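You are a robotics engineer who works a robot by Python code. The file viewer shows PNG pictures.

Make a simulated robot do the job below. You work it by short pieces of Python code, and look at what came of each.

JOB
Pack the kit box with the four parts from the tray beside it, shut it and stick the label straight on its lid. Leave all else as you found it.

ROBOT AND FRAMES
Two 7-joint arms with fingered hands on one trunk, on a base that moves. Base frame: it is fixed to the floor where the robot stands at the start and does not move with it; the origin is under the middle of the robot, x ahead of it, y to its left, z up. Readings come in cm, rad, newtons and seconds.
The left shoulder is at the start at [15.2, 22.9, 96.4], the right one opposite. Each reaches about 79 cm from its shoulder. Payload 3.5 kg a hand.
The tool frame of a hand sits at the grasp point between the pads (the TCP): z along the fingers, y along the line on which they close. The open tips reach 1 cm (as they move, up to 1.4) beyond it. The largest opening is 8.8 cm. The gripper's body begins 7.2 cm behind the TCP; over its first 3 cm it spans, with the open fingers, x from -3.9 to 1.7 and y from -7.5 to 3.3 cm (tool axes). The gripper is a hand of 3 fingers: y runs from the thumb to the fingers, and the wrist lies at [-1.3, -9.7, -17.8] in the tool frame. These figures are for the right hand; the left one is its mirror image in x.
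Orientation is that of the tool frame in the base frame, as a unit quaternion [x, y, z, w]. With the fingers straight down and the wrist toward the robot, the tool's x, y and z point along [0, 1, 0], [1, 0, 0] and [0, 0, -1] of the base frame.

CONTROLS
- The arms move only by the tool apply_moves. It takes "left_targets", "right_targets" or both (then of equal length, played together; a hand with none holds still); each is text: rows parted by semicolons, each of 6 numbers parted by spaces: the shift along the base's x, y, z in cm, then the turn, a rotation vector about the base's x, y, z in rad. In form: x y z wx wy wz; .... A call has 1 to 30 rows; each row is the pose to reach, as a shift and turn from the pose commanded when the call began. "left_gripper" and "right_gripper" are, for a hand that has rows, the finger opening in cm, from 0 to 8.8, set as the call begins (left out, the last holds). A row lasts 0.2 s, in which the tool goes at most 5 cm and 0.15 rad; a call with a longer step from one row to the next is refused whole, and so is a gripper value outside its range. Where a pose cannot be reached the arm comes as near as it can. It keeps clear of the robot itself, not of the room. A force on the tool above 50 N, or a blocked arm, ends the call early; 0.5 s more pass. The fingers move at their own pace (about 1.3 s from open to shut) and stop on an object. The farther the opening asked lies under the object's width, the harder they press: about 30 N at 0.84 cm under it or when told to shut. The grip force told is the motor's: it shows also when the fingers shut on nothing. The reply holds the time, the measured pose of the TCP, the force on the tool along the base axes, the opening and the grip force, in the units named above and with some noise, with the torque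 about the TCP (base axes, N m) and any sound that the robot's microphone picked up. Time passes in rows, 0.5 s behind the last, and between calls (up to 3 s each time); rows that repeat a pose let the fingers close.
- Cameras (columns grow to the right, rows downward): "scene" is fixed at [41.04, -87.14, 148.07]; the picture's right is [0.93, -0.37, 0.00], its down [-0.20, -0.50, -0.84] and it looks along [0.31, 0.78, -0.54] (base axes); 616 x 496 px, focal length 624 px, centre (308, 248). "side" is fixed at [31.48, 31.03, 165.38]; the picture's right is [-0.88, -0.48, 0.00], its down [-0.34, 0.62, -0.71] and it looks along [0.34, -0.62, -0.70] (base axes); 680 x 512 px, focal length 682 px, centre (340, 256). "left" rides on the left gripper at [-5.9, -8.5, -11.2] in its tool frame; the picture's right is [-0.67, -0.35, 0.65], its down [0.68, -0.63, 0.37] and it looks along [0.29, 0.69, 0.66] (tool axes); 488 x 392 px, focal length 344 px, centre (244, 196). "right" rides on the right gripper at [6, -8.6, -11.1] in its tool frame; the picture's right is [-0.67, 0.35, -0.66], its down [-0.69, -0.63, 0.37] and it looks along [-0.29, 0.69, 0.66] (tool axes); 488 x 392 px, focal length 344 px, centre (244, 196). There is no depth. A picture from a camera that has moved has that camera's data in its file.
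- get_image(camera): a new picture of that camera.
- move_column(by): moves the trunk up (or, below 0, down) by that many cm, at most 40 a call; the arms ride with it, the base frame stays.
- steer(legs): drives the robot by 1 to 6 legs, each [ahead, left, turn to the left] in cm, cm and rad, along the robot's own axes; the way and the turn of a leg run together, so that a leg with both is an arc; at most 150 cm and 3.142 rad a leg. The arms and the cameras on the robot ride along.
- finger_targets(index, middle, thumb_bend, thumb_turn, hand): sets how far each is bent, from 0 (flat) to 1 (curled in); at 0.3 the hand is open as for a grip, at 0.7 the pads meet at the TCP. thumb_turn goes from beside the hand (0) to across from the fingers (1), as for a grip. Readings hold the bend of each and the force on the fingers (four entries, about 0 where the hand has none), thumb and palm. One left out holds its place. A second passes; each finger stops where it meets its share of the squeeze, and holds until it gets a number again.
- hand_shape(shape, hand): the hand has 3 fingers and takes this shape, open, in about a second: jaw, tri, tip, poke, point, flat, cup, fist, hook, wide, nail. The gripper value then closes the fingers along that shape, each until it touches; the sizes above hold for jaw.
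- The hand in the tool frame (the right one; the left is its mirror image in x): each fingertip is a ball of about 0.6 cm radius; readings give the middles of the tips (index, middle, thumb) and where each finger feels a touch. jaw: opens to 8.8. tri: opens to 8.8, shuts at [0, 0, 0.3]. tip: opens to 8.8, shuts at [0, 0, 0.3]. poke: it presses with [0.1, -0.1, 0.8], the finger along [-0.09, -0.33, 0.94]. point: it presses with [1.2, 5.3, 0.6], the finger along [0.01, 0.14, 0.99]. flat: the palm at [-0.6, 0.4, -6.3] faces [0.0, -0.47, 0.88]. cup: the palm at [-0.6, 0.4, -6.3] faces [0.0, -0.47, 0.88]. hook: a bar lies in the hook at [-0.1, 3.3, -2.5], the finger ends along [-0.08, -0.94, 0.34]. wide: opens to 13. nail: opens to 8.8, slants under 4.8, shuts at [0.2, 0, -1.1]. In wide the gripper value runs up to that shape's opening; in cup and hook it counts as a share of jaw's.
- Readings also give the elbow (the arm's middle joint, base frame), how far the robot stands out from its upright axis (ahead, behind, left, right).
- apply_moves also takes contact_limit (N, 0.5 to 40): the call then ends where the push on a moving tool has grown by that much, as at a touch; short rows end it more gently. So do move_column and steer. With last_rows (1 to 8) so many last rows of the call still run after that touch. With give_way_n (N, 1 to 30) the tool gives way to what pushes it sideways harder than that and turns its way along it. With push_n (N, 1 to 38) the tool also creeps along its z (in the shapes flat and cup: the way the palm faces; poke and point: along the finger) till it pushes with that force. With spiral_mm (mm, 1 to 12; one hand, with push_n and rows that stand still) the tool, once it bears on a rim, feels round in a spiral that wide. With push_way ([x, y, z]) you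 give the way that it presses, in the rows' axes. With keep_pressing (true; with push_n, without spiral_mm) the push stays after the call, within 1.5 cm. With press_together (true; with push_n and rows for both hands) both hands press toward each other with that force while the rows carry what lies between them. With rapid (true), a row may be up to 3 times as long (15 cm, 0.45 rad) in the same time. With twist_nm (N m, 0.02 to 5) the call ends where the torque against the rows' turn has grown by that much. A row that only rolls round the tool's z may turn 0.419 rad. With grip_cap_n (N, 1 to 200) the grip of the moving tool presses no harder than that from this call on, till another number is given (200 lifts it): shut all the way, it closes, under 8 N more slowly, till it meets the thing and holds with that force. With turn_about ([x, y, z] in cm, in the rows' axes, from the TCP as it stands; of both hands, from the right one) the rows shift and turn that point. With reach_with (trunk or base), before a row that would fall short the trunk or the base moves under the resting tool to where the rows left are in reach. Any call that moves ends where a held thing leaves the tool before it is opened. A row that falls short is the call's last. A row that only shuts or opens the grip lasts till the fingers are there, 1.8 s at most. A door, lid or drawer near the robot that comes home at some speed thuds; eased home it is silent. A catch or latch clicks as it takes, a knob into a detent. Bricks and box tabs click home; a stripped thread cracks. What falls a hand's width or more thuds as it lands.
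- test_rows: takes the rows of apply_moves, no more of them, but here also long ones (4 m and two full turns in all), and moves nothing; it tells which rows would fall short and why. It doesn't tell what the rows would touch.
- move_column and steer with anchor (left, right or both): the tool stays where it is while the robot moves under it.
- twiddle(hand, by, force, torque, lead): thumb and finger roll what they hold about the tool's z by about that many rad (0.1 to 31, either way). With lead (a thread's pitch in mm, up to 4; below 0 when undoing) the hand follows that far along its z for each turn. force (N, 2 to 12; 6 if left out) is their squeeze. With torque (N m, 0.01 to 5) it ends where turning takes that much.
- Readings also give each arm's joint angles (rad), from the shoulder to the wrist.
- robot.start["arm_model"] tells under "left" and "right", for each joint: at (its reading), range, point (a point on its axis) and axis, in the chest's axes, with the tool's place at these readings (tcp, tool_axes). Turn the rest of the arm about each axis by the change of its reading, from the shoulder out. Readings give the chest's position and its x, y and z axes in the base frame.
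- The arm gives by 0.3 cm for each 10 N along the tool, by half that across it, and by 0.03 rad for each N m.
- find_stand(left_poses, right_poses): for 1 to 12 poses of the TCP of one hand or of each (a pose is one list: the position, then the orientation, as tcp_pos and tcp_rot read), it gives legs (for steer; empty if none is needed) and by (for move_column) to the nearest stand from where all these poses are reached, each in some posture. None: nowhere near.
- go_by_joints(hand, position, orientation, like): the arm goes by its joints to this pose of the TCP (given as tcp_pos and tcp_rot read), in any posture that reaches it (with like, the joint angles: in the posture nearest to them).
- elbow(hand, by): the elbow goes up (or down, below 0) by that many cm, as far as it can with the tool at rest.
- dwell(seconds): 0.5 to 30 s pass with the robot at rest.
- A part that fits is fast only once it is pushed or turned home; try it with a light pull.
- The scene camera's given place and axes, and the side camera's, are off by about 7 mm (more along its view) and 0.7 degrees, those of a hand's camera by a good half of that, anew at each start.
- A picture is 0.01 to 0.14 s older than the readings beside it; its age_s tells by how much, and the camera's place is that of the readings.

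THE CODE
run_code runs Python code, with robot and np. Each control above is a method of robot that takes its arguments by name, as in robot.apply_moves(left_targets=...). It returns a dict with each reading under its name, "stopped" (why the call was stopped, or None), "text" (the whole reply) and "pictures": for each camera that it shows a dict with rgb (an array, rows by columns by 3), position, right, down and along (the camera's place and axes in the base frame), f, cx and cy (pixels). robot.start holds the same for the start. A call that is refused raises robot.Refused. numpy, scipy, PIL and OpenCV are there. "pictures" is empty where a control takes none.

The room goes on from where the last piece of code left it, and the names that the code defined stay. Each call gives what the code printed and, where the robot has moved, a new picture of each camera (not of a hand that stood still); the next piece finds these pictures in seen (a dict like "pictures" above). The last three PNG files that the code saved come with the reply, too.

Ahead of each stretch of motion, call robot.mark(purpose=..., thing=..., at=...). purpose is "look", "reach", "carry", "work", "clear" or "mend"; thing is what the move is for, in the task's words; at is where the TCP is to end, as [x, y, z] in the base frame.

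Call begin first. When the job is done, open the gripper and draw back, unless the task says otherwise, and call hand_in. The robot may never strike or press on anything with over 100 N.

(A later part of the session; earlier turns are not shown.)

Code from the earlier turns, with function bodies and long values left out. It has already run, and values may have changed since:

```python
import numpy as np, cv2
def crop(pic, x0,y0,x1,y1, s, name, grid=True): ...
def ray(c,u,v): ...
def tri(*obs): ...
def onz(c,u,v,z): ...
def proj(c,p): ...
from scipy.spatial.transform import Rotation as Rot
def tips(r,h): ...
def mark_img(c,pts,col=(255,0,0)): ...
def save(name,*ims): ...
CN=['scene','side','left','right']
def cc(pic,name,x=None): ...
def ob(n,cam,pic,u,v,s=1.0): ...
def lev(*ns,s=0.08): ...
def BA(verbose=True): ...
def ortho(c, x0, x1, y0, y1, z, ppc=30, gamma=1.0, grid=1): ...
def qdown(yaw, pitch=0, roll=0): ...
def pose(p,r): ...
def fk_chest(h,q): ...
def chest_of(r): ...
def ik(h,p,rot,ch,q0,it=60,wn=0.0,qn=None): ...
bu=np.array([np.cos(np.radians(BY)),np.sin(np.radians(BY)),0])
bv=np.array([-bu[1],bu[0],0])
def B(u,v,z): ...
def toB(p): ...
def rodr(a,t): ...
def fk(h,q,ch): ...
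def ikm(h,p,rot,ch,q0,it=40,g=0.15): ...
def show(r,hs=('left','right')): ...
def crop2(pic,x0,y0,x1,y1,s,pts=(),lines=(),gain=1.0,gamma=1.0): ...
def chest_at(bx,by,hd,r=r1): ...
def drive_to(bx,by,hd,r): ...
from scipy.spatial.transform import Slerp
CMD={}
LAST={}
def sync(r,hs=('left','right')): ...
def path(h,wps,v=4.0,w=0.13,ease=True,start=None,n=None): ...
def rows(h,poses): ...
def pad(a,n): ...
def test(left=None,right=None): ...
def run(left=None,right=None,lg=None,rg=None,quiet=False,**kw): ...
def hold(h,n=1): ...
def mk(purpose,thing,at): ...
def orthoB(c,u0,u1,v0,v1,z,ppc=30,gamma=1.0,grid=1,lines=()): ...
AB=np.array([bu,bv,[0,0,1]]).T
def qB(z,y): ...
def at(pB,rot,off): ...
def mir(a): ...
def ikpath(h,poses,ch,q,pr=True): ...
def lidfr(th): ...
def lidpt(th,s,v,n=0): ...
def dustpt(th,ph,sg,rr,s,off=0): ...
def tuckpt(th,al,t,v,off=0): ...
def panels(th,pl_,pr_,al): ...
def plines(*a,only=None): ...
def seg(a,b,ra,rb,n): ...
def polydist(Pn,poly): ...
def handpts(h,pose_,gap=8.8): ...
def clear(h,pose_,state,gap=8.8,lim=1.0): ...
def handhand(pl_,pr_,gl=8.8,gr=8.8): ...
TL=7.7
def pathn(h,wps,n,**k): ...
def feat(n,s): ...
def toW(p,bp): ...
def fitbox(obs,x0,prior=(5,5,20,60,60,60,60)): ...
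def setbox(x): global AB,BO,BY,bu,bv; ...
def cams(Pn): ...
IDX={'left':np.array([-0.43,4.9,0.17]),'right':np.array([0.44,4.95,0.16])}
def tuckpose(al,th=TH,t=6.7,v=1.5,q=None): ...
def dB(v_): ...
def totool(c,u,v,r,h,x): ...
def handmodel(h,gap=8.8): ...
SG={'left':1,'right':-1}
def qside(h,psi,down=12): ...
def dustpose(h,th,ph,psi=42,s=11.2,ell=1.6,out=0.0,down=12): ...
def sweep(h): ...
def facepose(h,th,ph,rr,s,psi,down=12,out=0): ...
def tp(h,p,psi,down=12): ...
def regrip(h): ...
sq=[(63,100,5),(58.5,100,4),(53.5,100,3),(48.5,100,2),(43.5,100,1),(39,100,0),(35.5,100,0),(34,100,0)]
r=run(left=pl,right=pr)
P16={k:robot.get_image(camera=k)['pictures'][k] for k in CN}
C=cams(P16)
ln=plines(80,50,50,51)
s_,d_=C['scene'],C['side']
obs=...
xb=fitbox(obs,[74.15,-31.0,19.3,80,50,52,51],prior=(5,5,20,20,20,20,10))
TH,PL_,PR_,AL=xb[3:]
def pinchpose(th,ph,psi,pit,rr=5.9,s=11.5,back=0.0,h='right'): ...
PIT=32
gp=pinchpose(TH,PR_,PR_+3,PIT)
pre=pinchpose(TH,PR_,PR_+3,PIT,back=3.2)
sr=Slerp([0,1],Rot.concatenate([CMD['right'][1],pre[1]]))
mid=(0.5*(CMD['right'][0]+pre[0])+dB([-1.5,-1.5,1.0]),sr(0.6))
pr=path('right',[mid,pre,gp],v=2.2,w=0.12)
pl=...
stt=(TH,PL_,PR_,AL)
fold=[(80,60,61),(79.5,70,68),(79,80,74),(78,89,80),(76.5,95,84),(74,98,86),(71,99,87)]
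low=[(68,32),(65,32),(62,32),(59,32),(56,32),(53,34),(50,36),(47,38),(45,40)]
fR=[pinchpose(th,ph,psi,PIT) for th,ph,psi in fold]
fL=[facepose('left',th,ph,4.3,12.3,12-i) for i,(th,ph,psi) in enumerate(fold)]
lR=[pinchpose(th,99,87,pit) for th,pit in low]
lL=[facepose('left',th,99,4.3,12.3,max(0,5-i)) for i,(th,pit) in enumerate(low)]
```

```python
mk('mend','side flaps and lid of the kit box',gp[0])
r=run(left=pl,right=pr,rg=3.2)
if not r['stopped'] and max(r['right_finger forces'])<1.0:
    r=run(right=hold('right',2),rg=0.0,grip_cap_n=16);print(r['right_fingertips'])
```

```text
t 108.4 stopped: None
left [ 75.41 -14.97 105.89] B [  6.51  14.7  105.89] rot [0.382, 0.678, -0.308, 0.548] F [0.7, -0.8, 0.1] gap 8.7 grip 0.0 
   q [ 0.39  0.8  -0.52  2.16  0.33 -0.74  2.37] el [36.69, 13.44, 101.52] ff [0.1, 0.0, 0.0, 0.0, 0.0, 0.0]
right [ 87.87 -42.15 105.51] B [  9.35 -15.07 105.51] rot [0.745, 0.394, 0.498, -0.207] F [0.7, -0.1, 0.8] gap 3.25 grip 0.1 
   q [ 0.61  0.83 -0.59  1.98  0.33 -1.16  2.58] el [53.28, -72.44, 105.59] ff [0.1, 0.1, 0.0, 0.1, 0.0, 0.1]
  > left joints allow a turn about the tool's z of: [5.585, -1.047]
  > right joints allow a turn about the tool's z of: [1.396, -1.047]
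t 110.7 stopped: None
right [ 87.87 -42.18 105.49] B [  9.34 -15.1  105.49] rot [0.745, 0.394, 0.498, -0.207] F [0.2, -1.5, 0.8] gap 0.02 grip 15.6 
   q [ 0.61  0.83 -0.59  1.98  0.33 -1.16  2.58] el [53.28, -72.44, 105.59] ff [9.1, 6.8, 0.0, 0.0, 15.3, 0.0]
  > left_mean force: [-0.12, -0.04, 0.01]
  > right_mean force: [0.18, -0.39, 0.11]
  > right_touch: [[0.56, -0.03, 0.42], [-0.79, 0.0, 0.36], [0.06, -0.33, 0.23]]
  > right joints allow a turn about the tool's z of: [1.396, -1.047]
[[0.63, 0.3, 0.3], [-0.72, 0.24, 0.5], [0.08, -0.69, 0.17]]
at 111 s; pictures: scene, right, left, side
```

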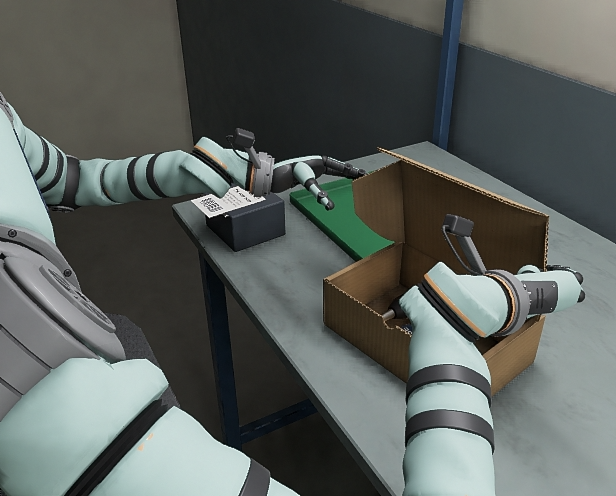

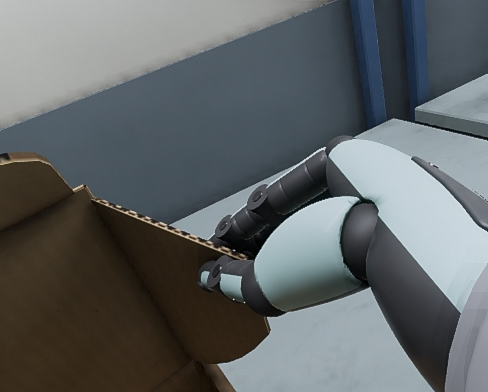

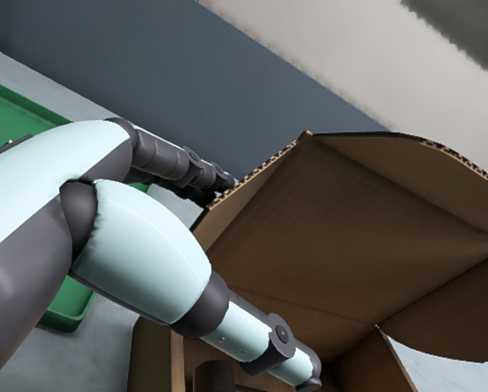

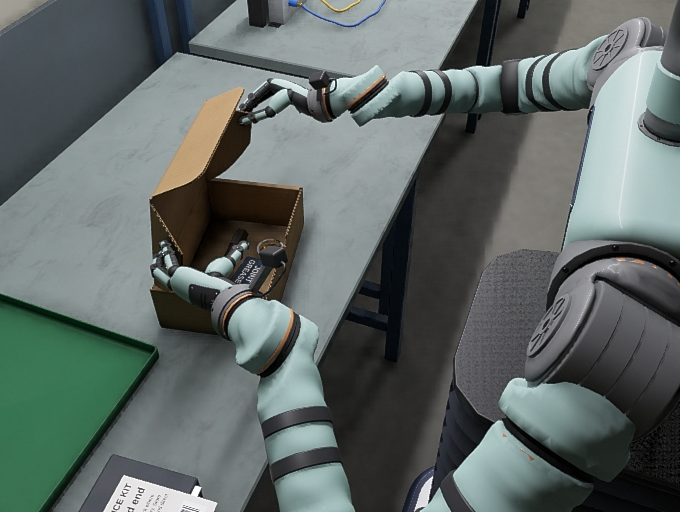

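```python
mk('work','side flaps and lid of the kit box',lR[-1][0])
r=run(left=fL+lL[:2],right=fR+lR[:2]);print(toB(tips(r,'left')[0]),toB(tips(r,'right')[2]))
for h in('left','right'): print(h,'force in box axes',np.array(r[h+'_force'])@AB,r[h+'_wrist_torque'])
```

```text
t 113.1 stopped: None
left [ 72.2  -19.1  103.46] B [  2.12  11.85 103.46] rot [0.426, 0.651, -0.345, 0.526] F [-1.9, 1.3, 1.4] gap 8.78 grip 0.0 
   q [ 0.36  0.78 -0.61  2.18  0.29 -0.63  2.29] el [35.91, 12.93, 101.19] ff [1.1, 1.1, 0.0, 0.0, 0.0, 0.0]
right [ 82.84 -39.29 102.72] B [  5.54 -10.71 102.72] rot [0.736, 0.148, 0.65, -0.113] F [1.6, -3.4, 2.4] gap 0.02 grip 16.1 
   q [ 0.35  0.19 -0.56  1.92 -0.54 -1.5   2.97] el [44.96, -57.29, 93.57] ff [13.0, 5.8, 0.0, 0.0, 15.7, 0.0]
  > left_touch: [[-0.69, 5.08, 0.66], [0.56, 5.38, 0.99], -]
  > right_touch: [[0.67, 0.08, 0.42], [-0.67, -0.07, 0.53], [0.1, -0.37, 0.15]]
  > left joints allow a turn about the tool's z of: [5.585, -1.047]
  > right joints allow a turn about the tool's z of: [0.524, -6.283]
[  7.16  11.98 103.97] [  5.87 -10.04 102.91]
left force in box axes [-1.37  1.85  1.4 ] [0.0, -0.05, 0.12]
right force in box axes [ 0.39 -3.74  2.4 ] [0.02, 0.04, -0.11]
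at 113 s; pictures: scene, right, left, side
```

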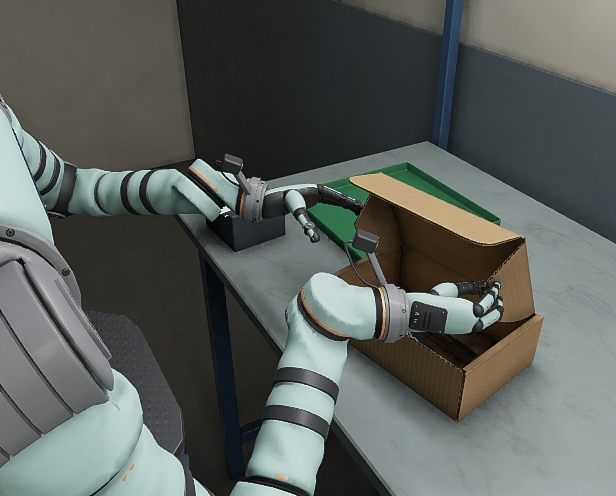

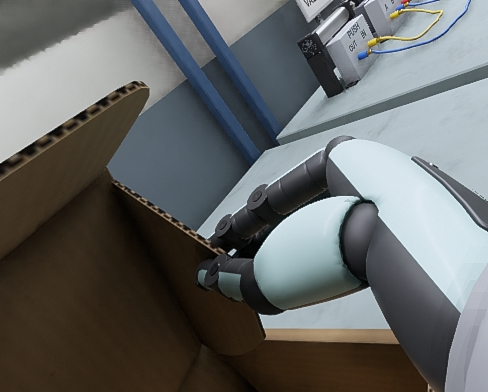

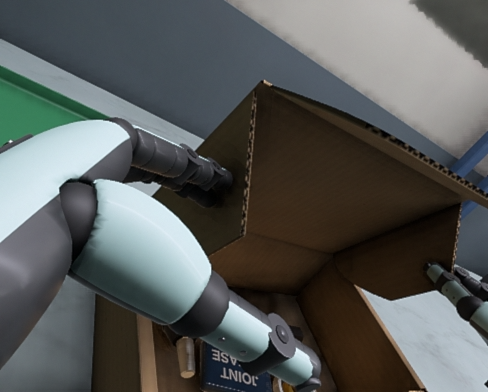

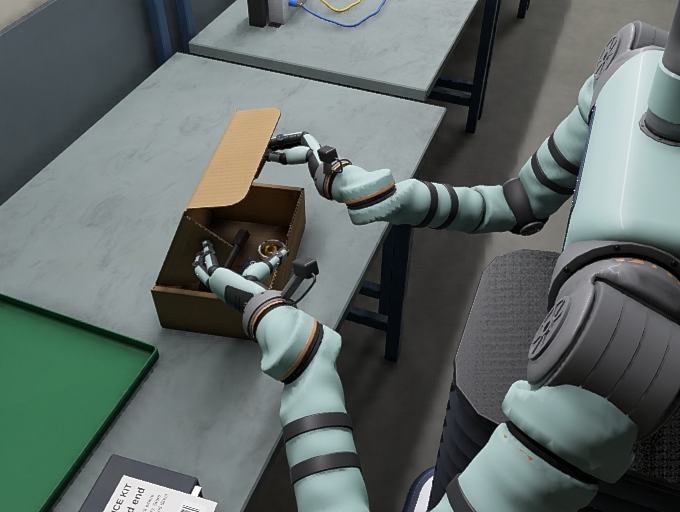

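```python
test(left=lL[2:],right=lR[2:])
r=run(left=lL[2:],right=lR[2:],contact_limit=5.0);print(toB(tips(r,'left')[0]),toB(tips(r,'right')[2]))
for h in('left','right'): print(h,'force in box axes',np.array(r[h+'_force'])@AB,r[h+'_wrist_torque'])
```

```text
test: right hand would fall short: row 6, 7 (row 6: joint 7 at its end (1 is at the shoulder); short by 0.9 cm and 0.017 rad; another posture of the arm reaches the last pose; with reach_with the robot looks for a place from which the rows are in reach)
left fingertips at the last pose, as now bent (base frame): [[74.4, -18.5, 100.2], [74.4, -18.3, 98.8], [64.9, -21.6, 99.7]]
right fingertips at the last pose, as now bent (base frame): [[81.3, -40.1, 99.4], [81.3, -39.9, 97.9], [80.8, -39.1, 98.8]]
right resync; off by 1.56 cm 0.031 rad
t 115.1 stopped: None
left [ 69.76 -19.59 100.14] B [ -0.34  12.19 100.14] rot [0.447, 0.635, -0.363, 0.514] F [-1.5, 1.7, 1.2] gap 8.73 grip 0.0 
   q [ 0.29  0.8  -0.65  2.15  0.23 -0.47  2.22] el [33.78, 13.39, 100.39] ff [1.6, 0.1, 0.0, 0.0, 0.0, 0.0]
right [ 81.15 -39.89 100.05] B [  3.75 -10.73 100.05] rot [0.673, 0.136, 0.716, -0.123] F [-1.9, -3.1, 3.3] gap 0.02 grip 16.3 
   q [ 0.09 -0.15 -0.32  1.81 -1.25 -0.86  3.  ] el [35.79, -49.67, 91.78] ff [12.5, 4.8, 0.0, 0.1, 15.1, 0.1]
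  > left_touch: [[-0.58, 4.94, 0.6], -, -]
  > right_touch: [[0.49, 0.05, 0.44], [-1.07, -0.05, 0.4], [0.13, -0.28, 0.24]]
  > right hand out of reach, approached as far as the arm can: row 6 (row 6: joint 7 at its end (1 is at the shoulder); short by 1.0 cm and 0.017 rad)
  > left joints allow a turn about the tool's z of: [5.585, -1.222]
  > right joints allow a turn about the tool's z of: [0.0, 0.0]
[  4.56  11.94 100.63] [  4.09 -10.02 100.08]
left force in box axes [-0.86  2.1   1.2 ] [-0.01, -0.04, 0.08]
right force in box axes [-2.81 -2.3   3.3 ] [0.06, -0.06, -0.04]
at 115 s; pictures: scene, right, left, side
```

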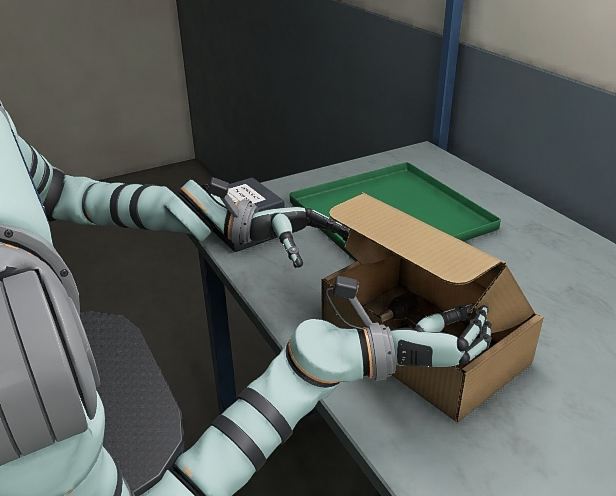

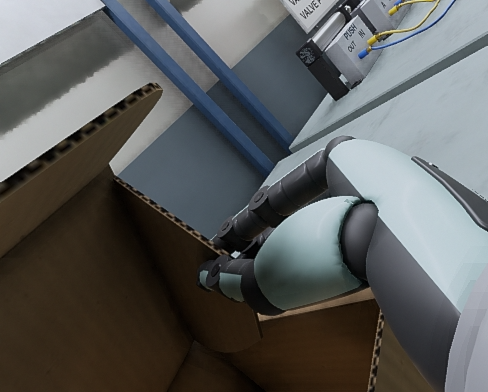

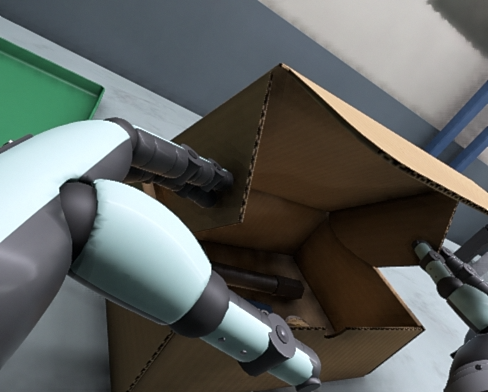

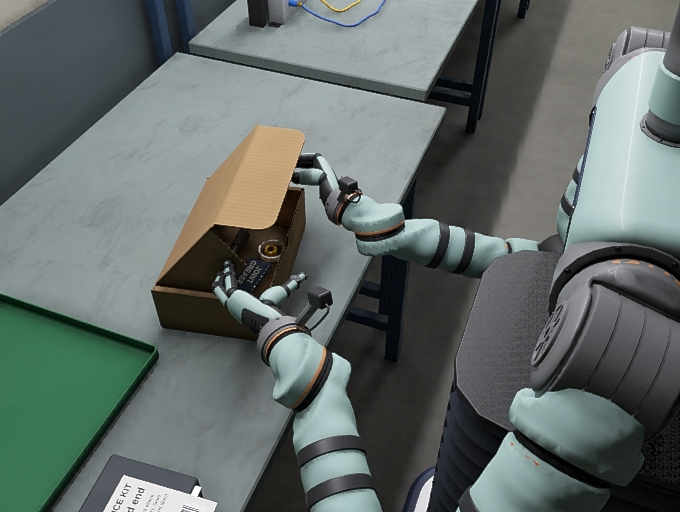

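```python
r17=LAST['r'];P17={k:robot.get_image(camera=k)['pictures'][k] for k in CN};C=cams(P17)
ln=plines(50,96,98,54)
save('a.png',crop2(C['scene'],300,170,570,440,3.5,gamma=0.7,lines=ln))
save('b.png',crop2(C['side'],130,100,330,350,4,gamma=0.7,lines=ln))
save('c.png',crop2(C['left'],100,40,488,392,2.4,gamma=0.55),crop2(C['right'],60,140,400,392,2.4,gamma=0.5))
```

```text
at 115 s; pictures: a.png, b.png, c.png
```

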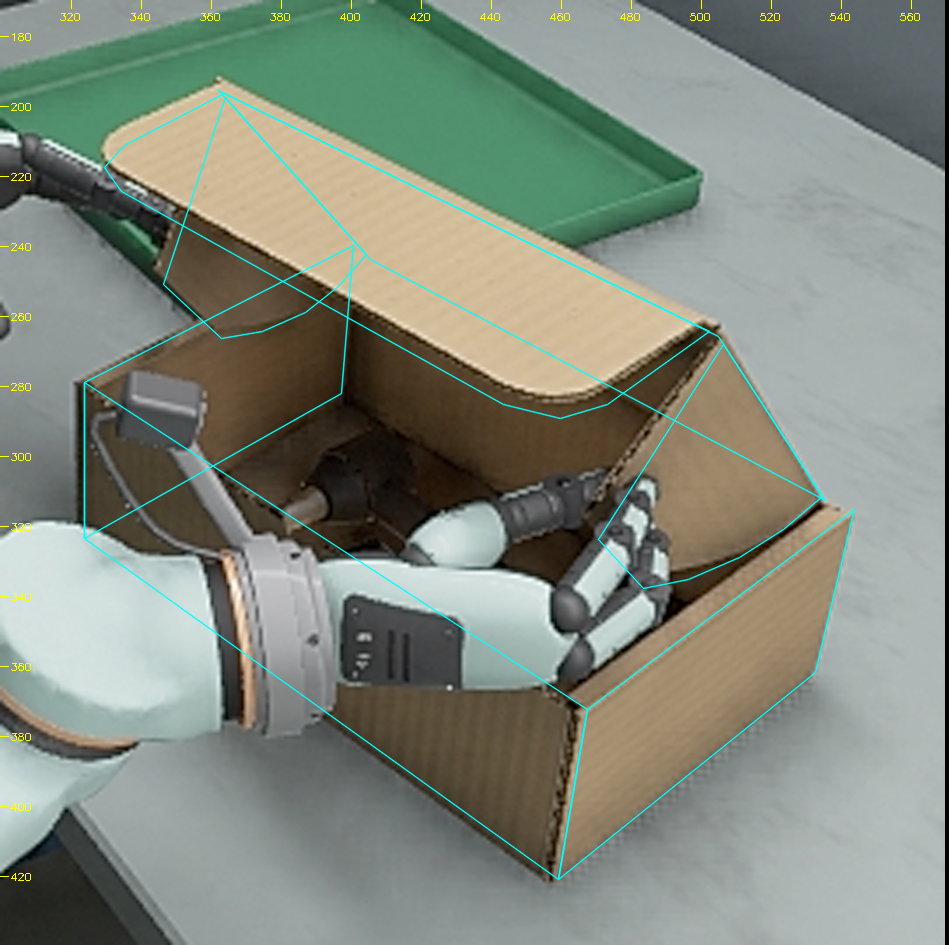

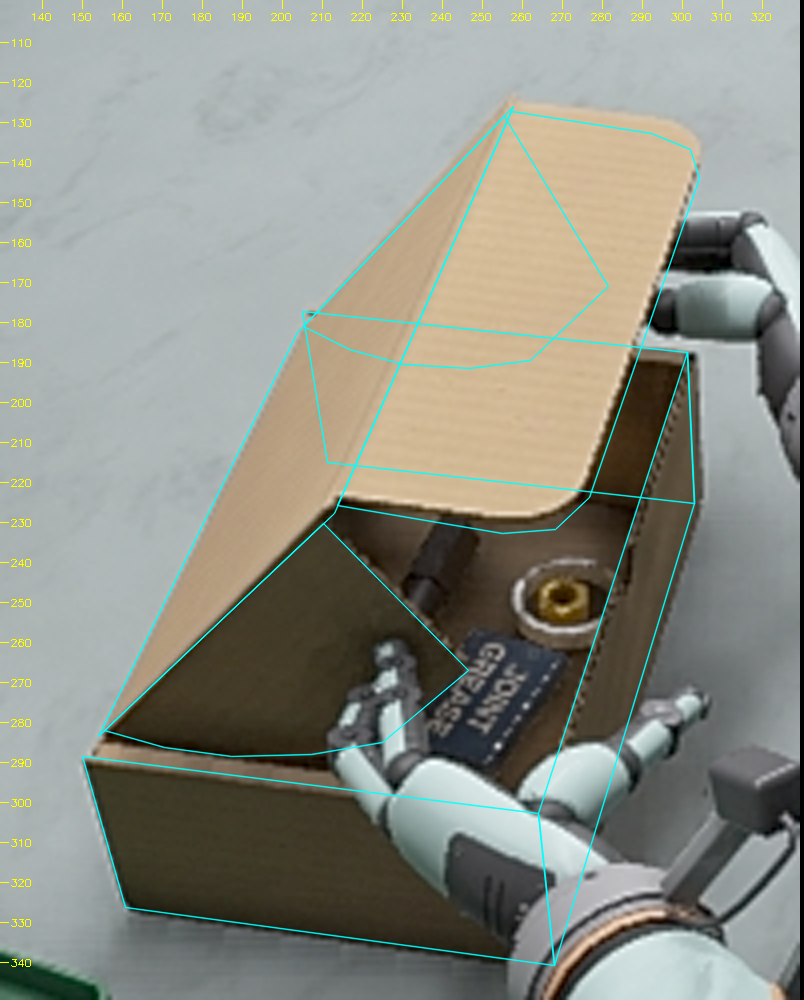

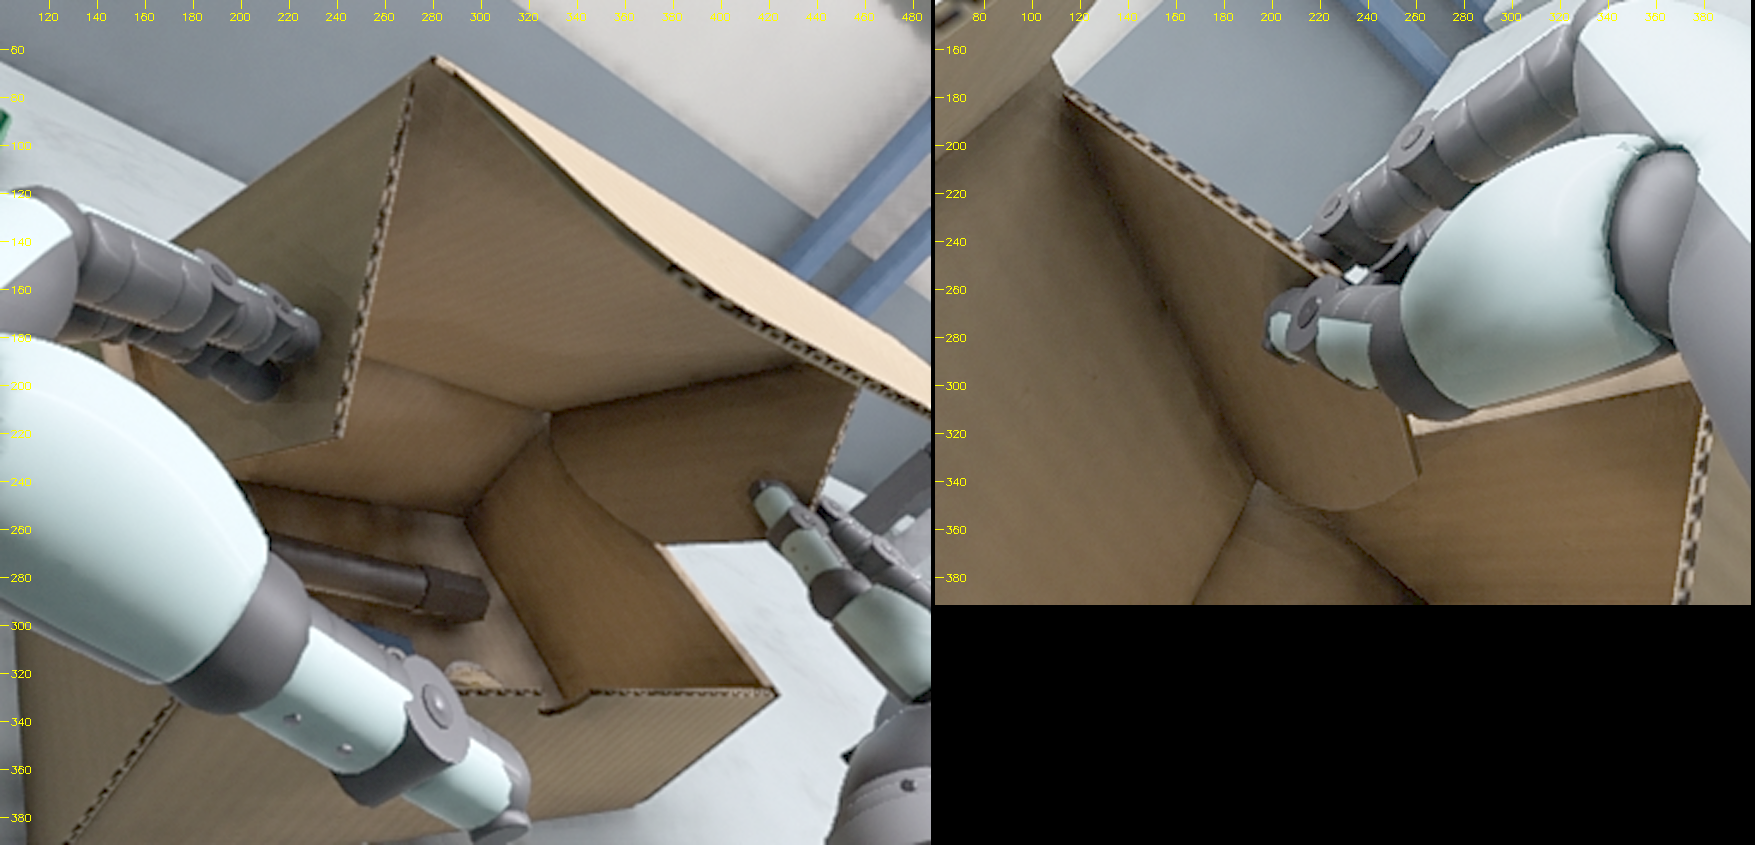

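```python
s_,d_,l_,r_=C['scene'],C['side'],C['left'],C['right']
obs=[(s_,'FLt',321.7,279),(s_,'FRt',465,372.5),(s_,'FRb',457,421.5),(s_,'BRt',542.5,315.5),(s_,'BRb',532,362.5),(s_,'lidR',505.5,262.5),(s_,'lidL',362.5,191.5),(s_,'flapL',344,247),(s_,'tuckedge',400,259),
(d_,'FRt',303.5,188),(d_,'FRb',305,225),(d_,'BLb',161,326.5),(d_,'BLt',150.5,289),(d_,'lidR',258,124),(d_,'flapL',246.5,266),(d_,'flap2L',226,284),(d_,'tuckedge',290,180),
(l_,'flapL',241.5,222),(l_,'lidL',280.5,64),(l_,'flap2R',377,266.5),(l_,'FRt',423,328),(r_,'flap2R',261,336)]
xb=fitbox(obs,[73.9,-31.0,19.0,52,96,98,52],prior=(5,5,20,20,20,20,10));setbox(xb);TH=xb[3]
o,es,en=lidfr(TH)
pc=toB(CMD['right'][0]+CMD['right'][1].apply([0,-0.15,0.3]));sR,nR=(pc-o)@es,(pc-o)@en;print('pinch',pc,sR,nR)
fl=toB(tips(r17,'left')[0]);sL,nL=(fl-o)@es,(fl-o)@en;print('left tip',fl,sL,nL)
M=AB.T@CMD['right'][1].as_matrix();print('z',M[:,2],'y',M[:,1])
def lowerR(dyaw,dpit,droll,ths):
    out=[]
    for i,th in enumerate(ths):
        k=min(1,(i+1)/(len(ths)-1.5));q=Rot.from_rotvec([0,0,np.radians(dyaw*k)])*Rot.from_rotvec(bv*np.radians(dpit*k))*Rot.from_rotvec(bu*np.radians(droll*k))*CMD['right'][1]
        out.append((at(lidpt(th,sR,pc[1],nR),q,np.array([0,-0.15,0.3])),q))
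    return out
ths=[51,49,47,45,43,41.5]
ch=chest_of(r17)
for dy,dp,dr in [(0,0,0),(10,0,0),(0,10,0),(10,10,0),(0,0,-10),(0,0,10),(16,5,0),(8,18,0)]:
    pr=lowerR(dy,dp,dr,ths);q=np.array(r17['right_joint angles'])
    for p_,r_2 in pr: q,e,mg,el=ikm('right',p_,r_2,ch,q,it=12,g=0.05)
    t=robot.test_rows(right_targets=rows('right',pr))['text'].split('\n')[0]
    print(dy,dp,dr,q,round(e,2),round(mg,2),el,clear('right',pr[-1],(41.5,98,98,52),gap=0.3,lim=1.5),t[:110])
```

```text
fit x,y,yaw,theta,phiL,phiR,alpha [ 73.83 -30.98  19.07  51.44  95.93 100.41  55.47] rms 1.2 max 5.4
pinch [  4.3  -10.65 100.06] 11.830196394318282 5.917612981666469
left tip [  4.78  11.86 100.63] 11.979688346351764 5.189268480635833
z [1.   0.04 0.06] y [ 0.04 -1.    0.03]
0 0 0 [ 0.03 -0.21 -0.27  1.76 -1.41 -0.75  3.  ] 1.88 0.0 [ 33.92 -48.13  92.22] {'fing/dustR': -0.1, 'fing/wallR': 1.4, 'thumb/dustR': -0.1} right hand would fall short: row 2, 3, 4, 5, 6 (row 2: the arm would meet the robot's body; short by 0.4 cm an
10 0 0 [ 0.   -0.14 -0.23  1.83 -1.26 -0.51  2.88] 0.0 0.12 [ 33.35 -50.24  91.79] {'fing/dustR': -0.1, 'fing/wallR': 1.5, 'thumb/dustR': -0.2} every row is in reach
0 10 0 [ 0.07 -0.12 -0.34  1.86 -0.98 -0.98  2.77] 0.0 0.24 [ 35.38 -50.24  91.85] {'fing/dustR': -0.1, 'thumb/dustR': -0.1} every row is in reach
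10 10 0 [ 0.05 -0.02 -0.32  1.93 -0.78 -0.81  2.58] 0.0 0.38 [ 35.18 -53.39  91.49] {'fing/dustR': -0.2, 'thumb/dustR': -0.2} every row is in reach
0 0 -10 [ 0.06 -0.1  -0.33  1.73 -1.49 -0.83  3.  ] 3.25 0.0 [ 35.09 -51.09  91.71] {'fing/dustR': -0.2, 'thumb/dustR': -0.1, 'thumb/front': 1.4} right hand would fall short: row 2, 3, 4, 5, 6 (row 2: the arm would meet the robot's body; short by 0.4 cm an
0 0 10 [ 0.02 -0.26 -0.25  1.81 -1.24 -0.76  3.  ] 0.41 0.0 [ 33.57 -46.7   92.59] {'fing/dustR': -0.1, 'fing/front': 1.1, 'fing/wallR': 1.0, 'thumb/dustR': -0.1} right hand would fall short: row 2, 3, 4, 5, 6 (row 2: the arm would meet the robot's body; short by 0.5 cm an
16 5 0 [ 0.02 -0.02 -0.26  1.91 -0.81 -0.56  2.54] 0.0 0.38 [ 34.31 -53.83  91.43] {'fing/dustR': -0.2, 'thumb/dustR': -0.2} every row is in reach
8 18 0 [ 0.12  0.04 -0.38  1.98 -0.56 -1.1   2.52] 0.0 0.44 [ 37.35 -54.6   91.65] {'fing/dustR': -0.2, 'thumb/dustR': -0.2} every row is in reach
at 115 s; pictures: scene, side
```

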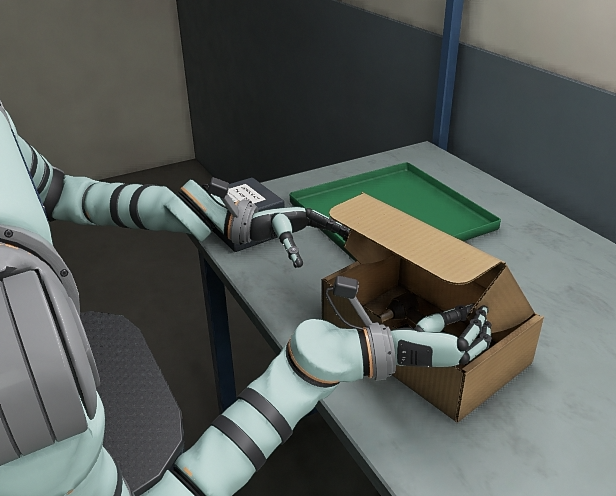

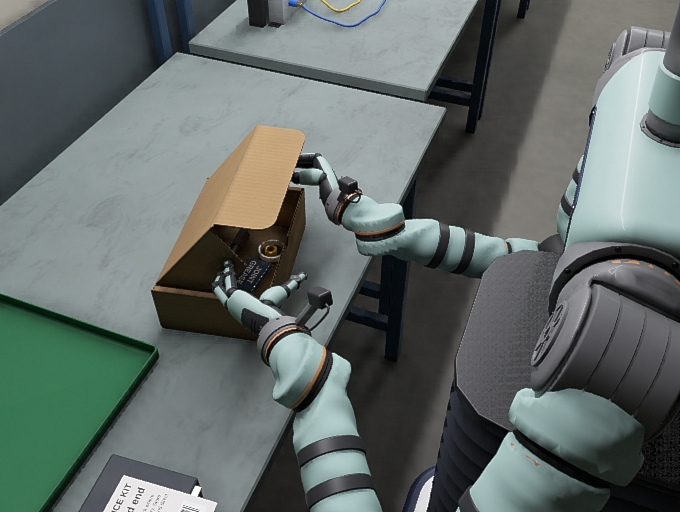

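```python
pr=lowerR(6,12,0,ths);pr=[(p_-bv*0.35*min(1,i/3),q) for i,(p_,q) in enumerate(pr)]
ql_=CMD['left'][1]
pl=[(at(lidpt(th,sL,11.85,nL),ql_,IDX['left']),ql_) for th in ths]
t=robot.test_rows(left_targets=rows('left',pl),right_targets=rows('right',pr))['text'].split('\n')[0];print(t,clear('left',pl[-1],(41.5,96,96,55),lim=2))
if t.startswith('every'):
    r=run(left=pl,right=pr,contact_limit=6.0);print(toB(tips(r,'left')[0]),toB(tips(r,'right')[2]))
    for h in('left','right'): print(h,'force in box axes',np.array(r[h+'_force'])@AB,r[h+'_wrist_torque'])
```

```text
every row is in reach {'fing/dustL': -0.0, 'fing/wallL': 1.9}
t 117.4 stopped: None
left [ 69.   -19.61  98.59] B [-0.85 12.33 98.59] rot [0.447, 0.636, -0.363, 0.514] F [0.5, 1.4, 0.1] gap 8.67 grip 0.1 
   q [ 0.24  0.78 -0.65  2.14  0.18 -0.43  2.19] el [32.04, 12.34, 99.71] ff [1.5, 0.2, 0.0, 0.0, 0.0, 0.0]
right [ 80.42 -40.42  98.01] B [  3.14 -11.07  98.01] rot [0.732, 0.187, 0.638, -0.148] F [-0.7, -3.7, 2.6] gap 0.02 grip 15.6 
   q [ 0.07 -0.02 -0.35  1.93 -0.8  -0.94  2.64] el [35.87, -53.43, 91.54] ff [13.4, 4.8, 0.1, 0.1, 15.9, 0.1]
  > left_touch: [[-0.58, 4.91, 0.75], -, -]
  > right_touch: [[0.52, 0.14, 0.37], [-0.67, -0.1, 0.5], [0.08, -0.4, 0.13]]
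  > left joints allow a turn about the tool's z of: [5.585, -1.222]
  > right joints allow a turn about the tool's z of: [0.175, -4.538]
[ 4.05 12.09 99.08] [  3.41 -10.33  97.97]
left force in box axes [0.93 1.16 0.1 ] [0.04, 0.0, 0.07]
right force in box axes [-1.87 -3.27  2.6 ] [0.06, -0.08, -0.1]
at 117 s; pictures: scene, right, left, side
```

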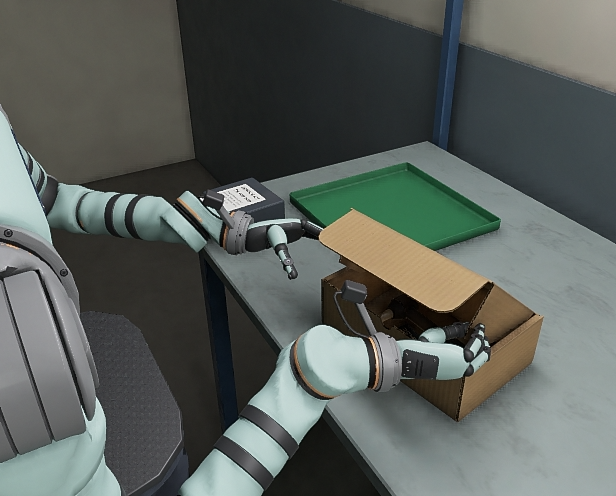

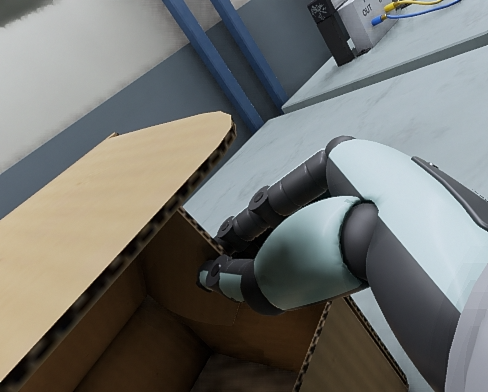

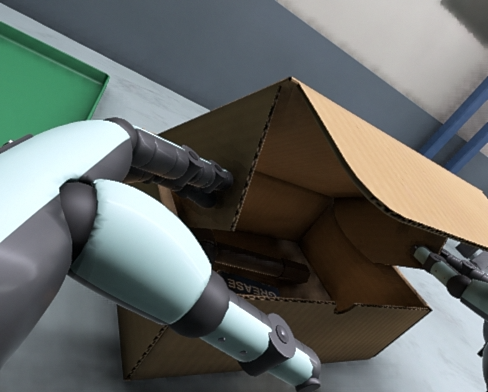

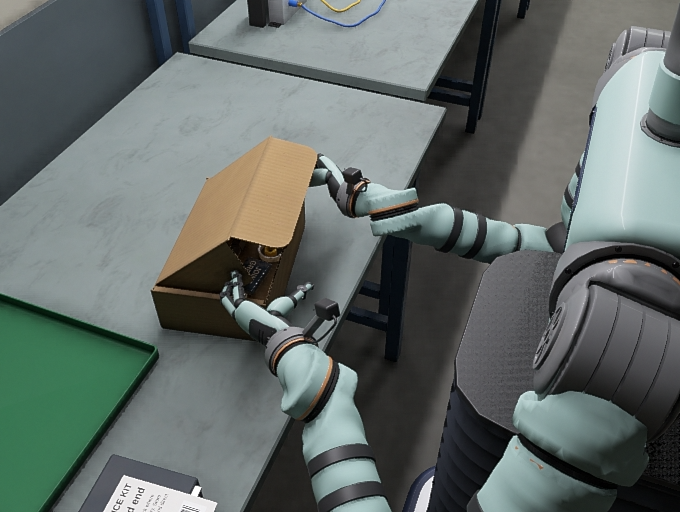

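```python
r18=LAST['r'];P18={k:robot.get_image(camera=k)['pictures'][k] for k in CN};C=cams(P18)
ln=plines(42,94,96,55)
save('a.png',crop2(C['scene'],300,180,570,440,3.5,gamma=0.7,lines=ln))
save('b.png',crop2(C['side'],130,110,340,350,4,gamma=0.7,lines=ln))
save('c.png',crop2(C['left'],100,40,488,392,2.4,gamma=0.55,lines=plines(42,94,96,55,only=('front','dustL','tuck'))))
```

```text
at 117 s; pictures: a.png, b.png, c.png
```

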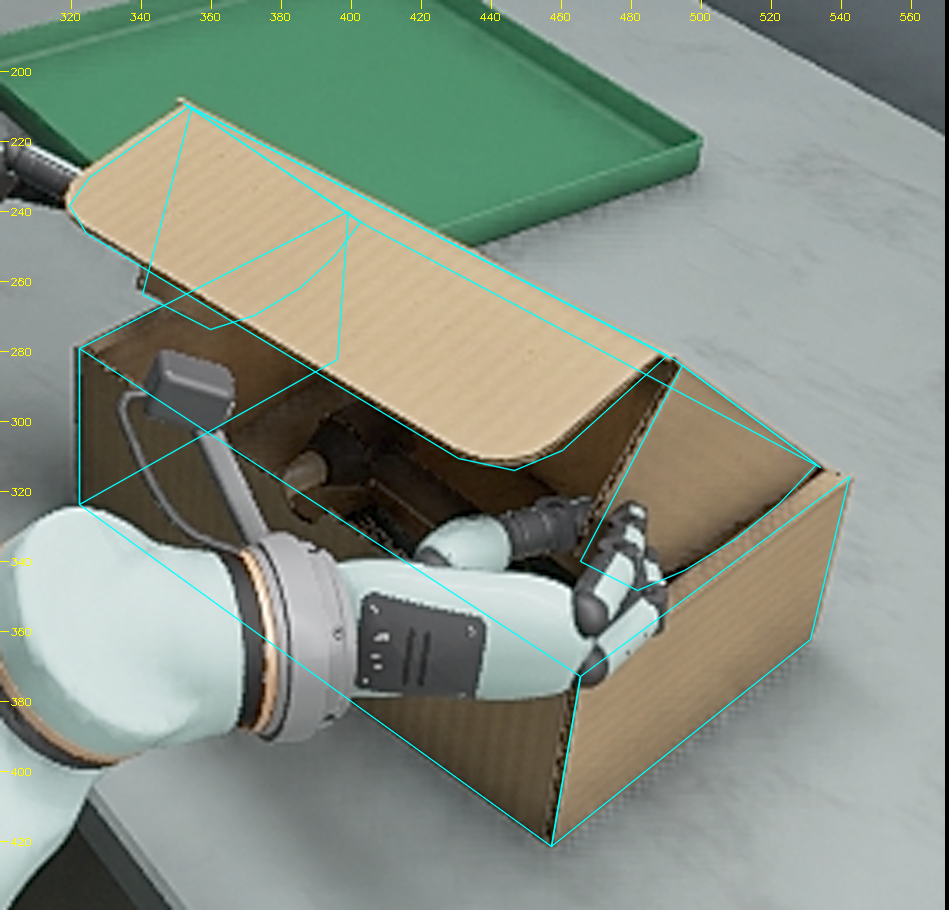

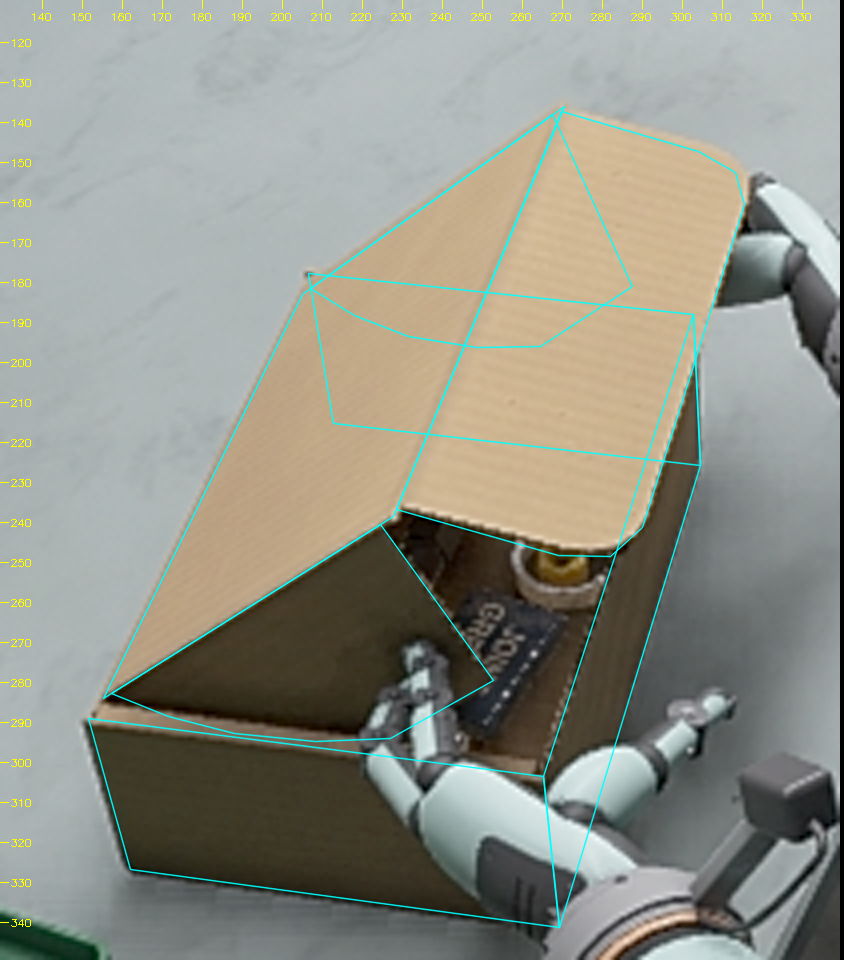

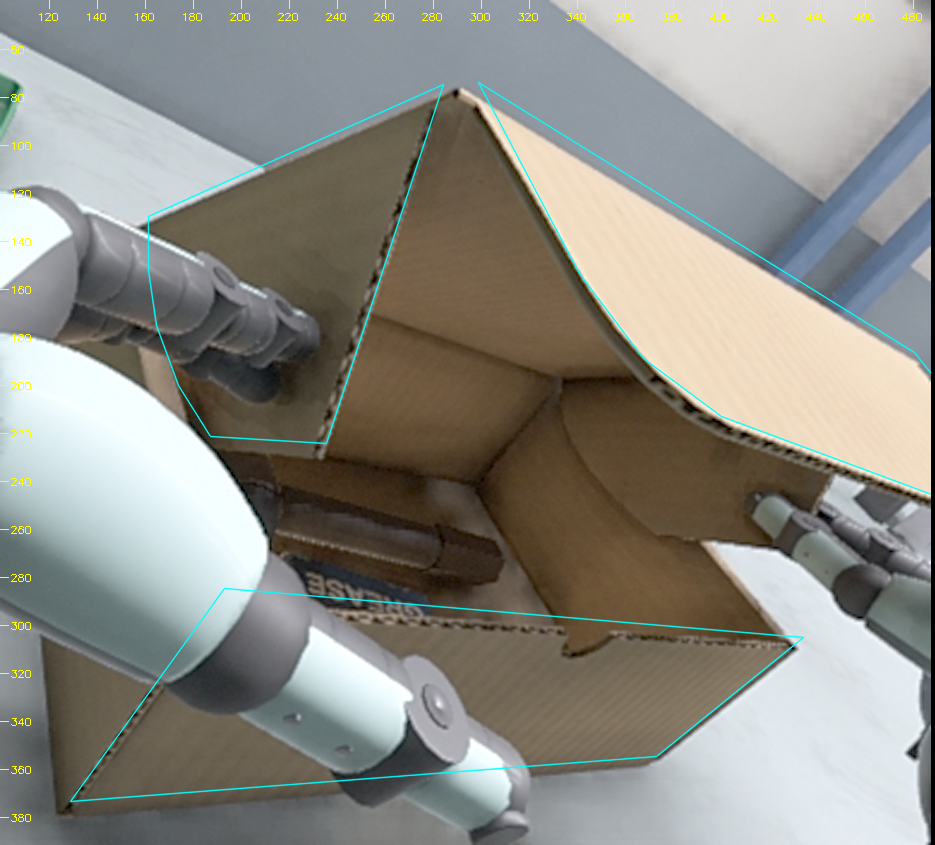

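```python
from scipy.optimize import brentq
s_,d_,l_=C['scene'],C['side'],C['left']
obs=[(s_,'FLt',321.5,279),(s_,'FRb',457,421.5),(s_,'BRt',542.5,315.5),(s_,'BRb',532,362.5),(s_,'lidR',493,282),(s_,'lidL',351.5,208),(s_,'flapL',339.5,261),(s_,'tuckedge',400,291),
(d_,'FRb',305,225),(d_,'BLb',161.3,326.5),(d_,'BLt',151,289),(d_,'lidR',270.5,135.5),(d_,'lidL',228,238),(d_,'FLt',265,303.5),(d_,'tuckedge',303,201)]
xb=fitbox(obs,[73.8,-31.0,19.0,42,94,96,55],prior=(5,5,20,20,3,3,10));setbox(xb);TH=xb[3];AL=xb[6]
HZ=94.35
GAP=7.0;THB=np.array([0.03,-4.1,0.18]);FNG=np.array([0.23,4.0,0.3])
def clampose(th,al,t,v=0.0,lift=0.0,yaw=0.0):
    a=tuckpt(th,al,t,v,0.76);D_=np.linalg.norm((FNG-THB)[1:])
    s=brentq(lambda s:np.linalg.norm(lidpt(th,s,v,-0.76)-a)-D_,2,15.9);b=lidpt(th,s,v,-0.76)
    y=(b-a)/np.linalg.norm(b-a);z=np.array([y[2],0,-y[0]]);q=qB(z,y)
    q=Rot.from_rotvec(q.apply([0,0,1])*np.radians(yaw))*q
    return (at(a-lift*z,q,THB),q),s,np.degrees(np.arctan2(y[2],y[0]))
SEQ=[(TH,AL,4.2),(40.5,63,4.4),(39,72,4.6),(37.5,81,4.8),(36,89,5.0),(34.5,97,5.2),(33,104,5.3),(32,110,5.4),(29.5,110,5.4),(27,109,5.3),(24.5,108,5.2)]
Rp=CMD['right']
for th,al,t in SEQ:
    ps,s,pit=clampose(th,al,t);print(th,al,'s %.1f pitch %.0f'%(s,pit),'tip',tuckpt(th,al,TL,0),clear('left',ps,(th,90,90,al),gap=GAP,lim=1.2),round(handhand(ps,Rp,GAP,0.3),1))
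g0=clampose(TH,AL,4.2)[0];g1=clampose(TH,AL,4.2,lift=3.0)[0]
sl=Slerp([0,1],Rot.concatenate([CMD['left'][1],g0[1]]))
wl=[(at((4.3,15.3,100.5),sl(0.05),IDX['left']),sl(0.05)),(at((5.5,15.5,107),sl(0.35),IDX['left']),sl(0.35)),(at((7,8,109.5),sl(0.7),IDX['left']),sl(0.7)),g1,clampose(TH,AL,4.2,lift=0.5)[0]]
pl=path('left',wl,v=3.0,w=0.135)
for i,a in enumerate(pl): print(i,toB(a[0]),clear('left',a,(TH,90,95,AL),gap=GAP,lim=1.2),round(handhand(a,Rp,GAP,0.3),1))
test(left=pl+[clampose(*a)[0] for a in SEQ])
```

```text
fit x,y,yaw,theta,phiL,phiR,alpha [ 73.82 -30.95  18.94  42.31  92.33  96.    55.14] rms 0.46 max 1.3
42.309997764391646 55.14159706334118 s 11.8 pitch -15 tip [ -3.     0.   103.38] {'fing/lid': 0.0, 'thumb/tuck': 0.0} 6.7
40.5 63 s 11.8 pitch -8 tip [ -2.94   0.   101.76] {'fing/lid': 0.0, 'thumb/tuck': 0.0} 6.4
39 72 s 11.6 pitch -2 tip [ -2.55   0.   100.19] {'fing/lid': 0.0, 'thumb/tuck': -0.0} 5.8
37.5 81 s 11.4 pitch 4 tip [-1.94  0.   98.76] {'fing/lid': 0.0, 'thumb/tuck': -0.0} 3.9
36 89 s 11.1 pitch 9 tip [-1.24  0.   97.58] {'fing/lid': 0.0, 'thumb/tuck': -0.0} 2.2
34.5 97 s 10.6 pitch 13 tip [-0.4   0.   96.55] {'fing/lid': 0.0, 'thumb/tuck': -0.0} 0.7
33 104 s 10.1 pitch 16 tip [ 0.42  0.   95.76] {'fing/lid': 0.0, 'thumb/tuck': -0.0} -0.2
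32 110 s 9.5 pitch 17 tip [ 1.17  0.   95.27] {'fing/lid': 0.0, 'thumb/tuck': -0.0} -0.6
29.5 110 s 9.5 pitch 19 tip [ 1.15  0.   94.61] {'fing/lid': 0.0, 'thumb/tuck': -0.0} -1.3
27 109 s 9.5 pitch 21 tip [ 1.02  0.   93.97] {'fing/lid': 0.0, 'thumb/tuck': -0.0, 'thumb/front': 1.1} -1.6
24.5 108 s 9.6 pitch 23 tip [ 0.91  0.   93.31] {'fing/lid': 0.0, 'thumb/tuck': -0.0, 'thumb/front': 0.6} -2.0
0 [-0.9  13.47 98.71] {'fing/dustL': 0.8} 15.0
1 [ -0.6   15.62 100.24] {} 17.0
2 [ -0.34  15.99 102.31] {} 17.7
3 [  0.05  16.15 104.74] {} 17.7
4 [  0.48  16.13 106.77] {} 17.8
5 [  0.89  15.61 108.02] {} 17.6
6 [  1.26  13.9  109.11] {} 16.3
7 [  1.63  11.52 109.95] {} 14.5
8 [  2.09   9.08 110.35] {} 12.7
9 [  2.83   6.58 110.15] {} 11.1
10 [  3.71   4.05 109.52] {} 9.7
11 [  4.56   1.62 108.54] {} 8.6
12 [  5.01  -0.01 107.02] {} 7.8
13 [  4.63  -0.09 105.31] {'thumb/tuck': 1.2} 7.1
14 [  4.38  -0.03 104.52] {'fing/lid': 0.5, 'thumb/tuck': 0.5} 6.8
test: every row is in reach
left fingertips at the last pose, as now bent (base frame): [[82.3, -28.6, 99.8], [81.9, -27.2, 99.7], [73.4, -31.1, 96.0]]
at 117 s; pictures: scene, side
```

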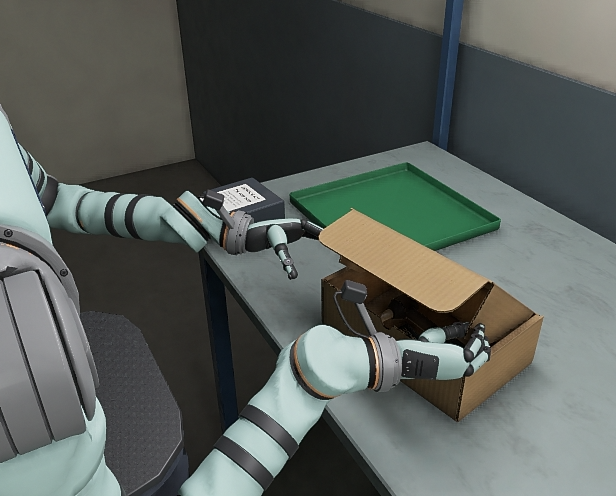

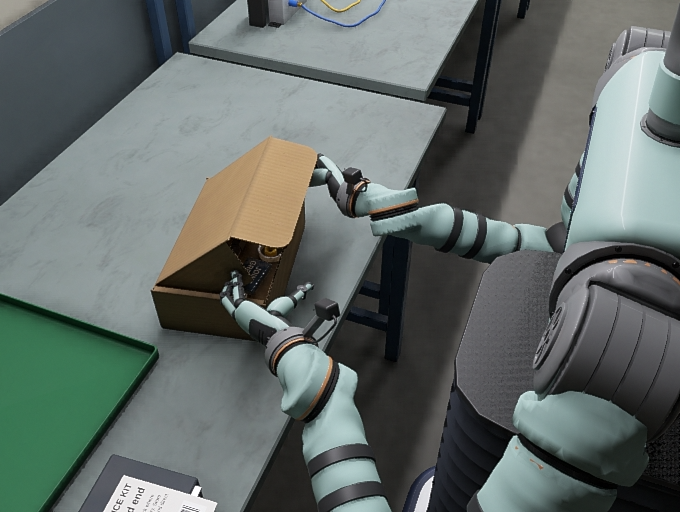

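```python
mk('reach','lid and tuck flap of the kit box',g0[0])
r=run(left=pl,lg=GAP);print(r['left_fingertips'],[toB(a) for a in tips(r,'left')],'want',tuckpt(TH,AL,4.2,0,0.76),lidpt(TH,11.8,0,-0.76))
print(r['right_force'],r['right_finger forces'],toB(r['right_tcp_pos']))
```

```text
t 121.4 stopped: None
left [ 78.02 -29.49 104.82] B [  4.44   0.02 104.82] rot [0.578, 0.806, -0.103, -0.074] F [0.3, 1.1, 0.3] gap 7.04 grip 0.1 
   q [ 1.7   0.43 -1.35  1.41  1.84 -1.81  2.11] el [59.29, -4.16, 125.82] ff [0.0, 0.0, 0.1, 0.0, 0.1, 0.1]
  > right_touch: [[0.7, 0.02, 0.44], [-0.7, 0.01, 0.36], [0.05, -0.25, 0.32]]
  > left joints allow a turn about the tool's z of: [2.269, -1.047]
[[-0.52, 4.16, 0.42], [0.9, 4.09, 0.3], [-0.06, -4.08, 0.38]] [array([  8.36,  -0.52, 103.37]), array([  8.33,   0.9 , 103.5 ]), array([  0.4 ,  -0.02, 105.48])] want [  0.24   0.   104.89] [  8.09   0.   102.86]
[1.0, 0.0, 1.1] [10.6, 6.6, 0.0, 0.1, 16.2, 0.0] [  3.53 -11.1   97.84]
at 121 s; pictures: scene, left, side
```

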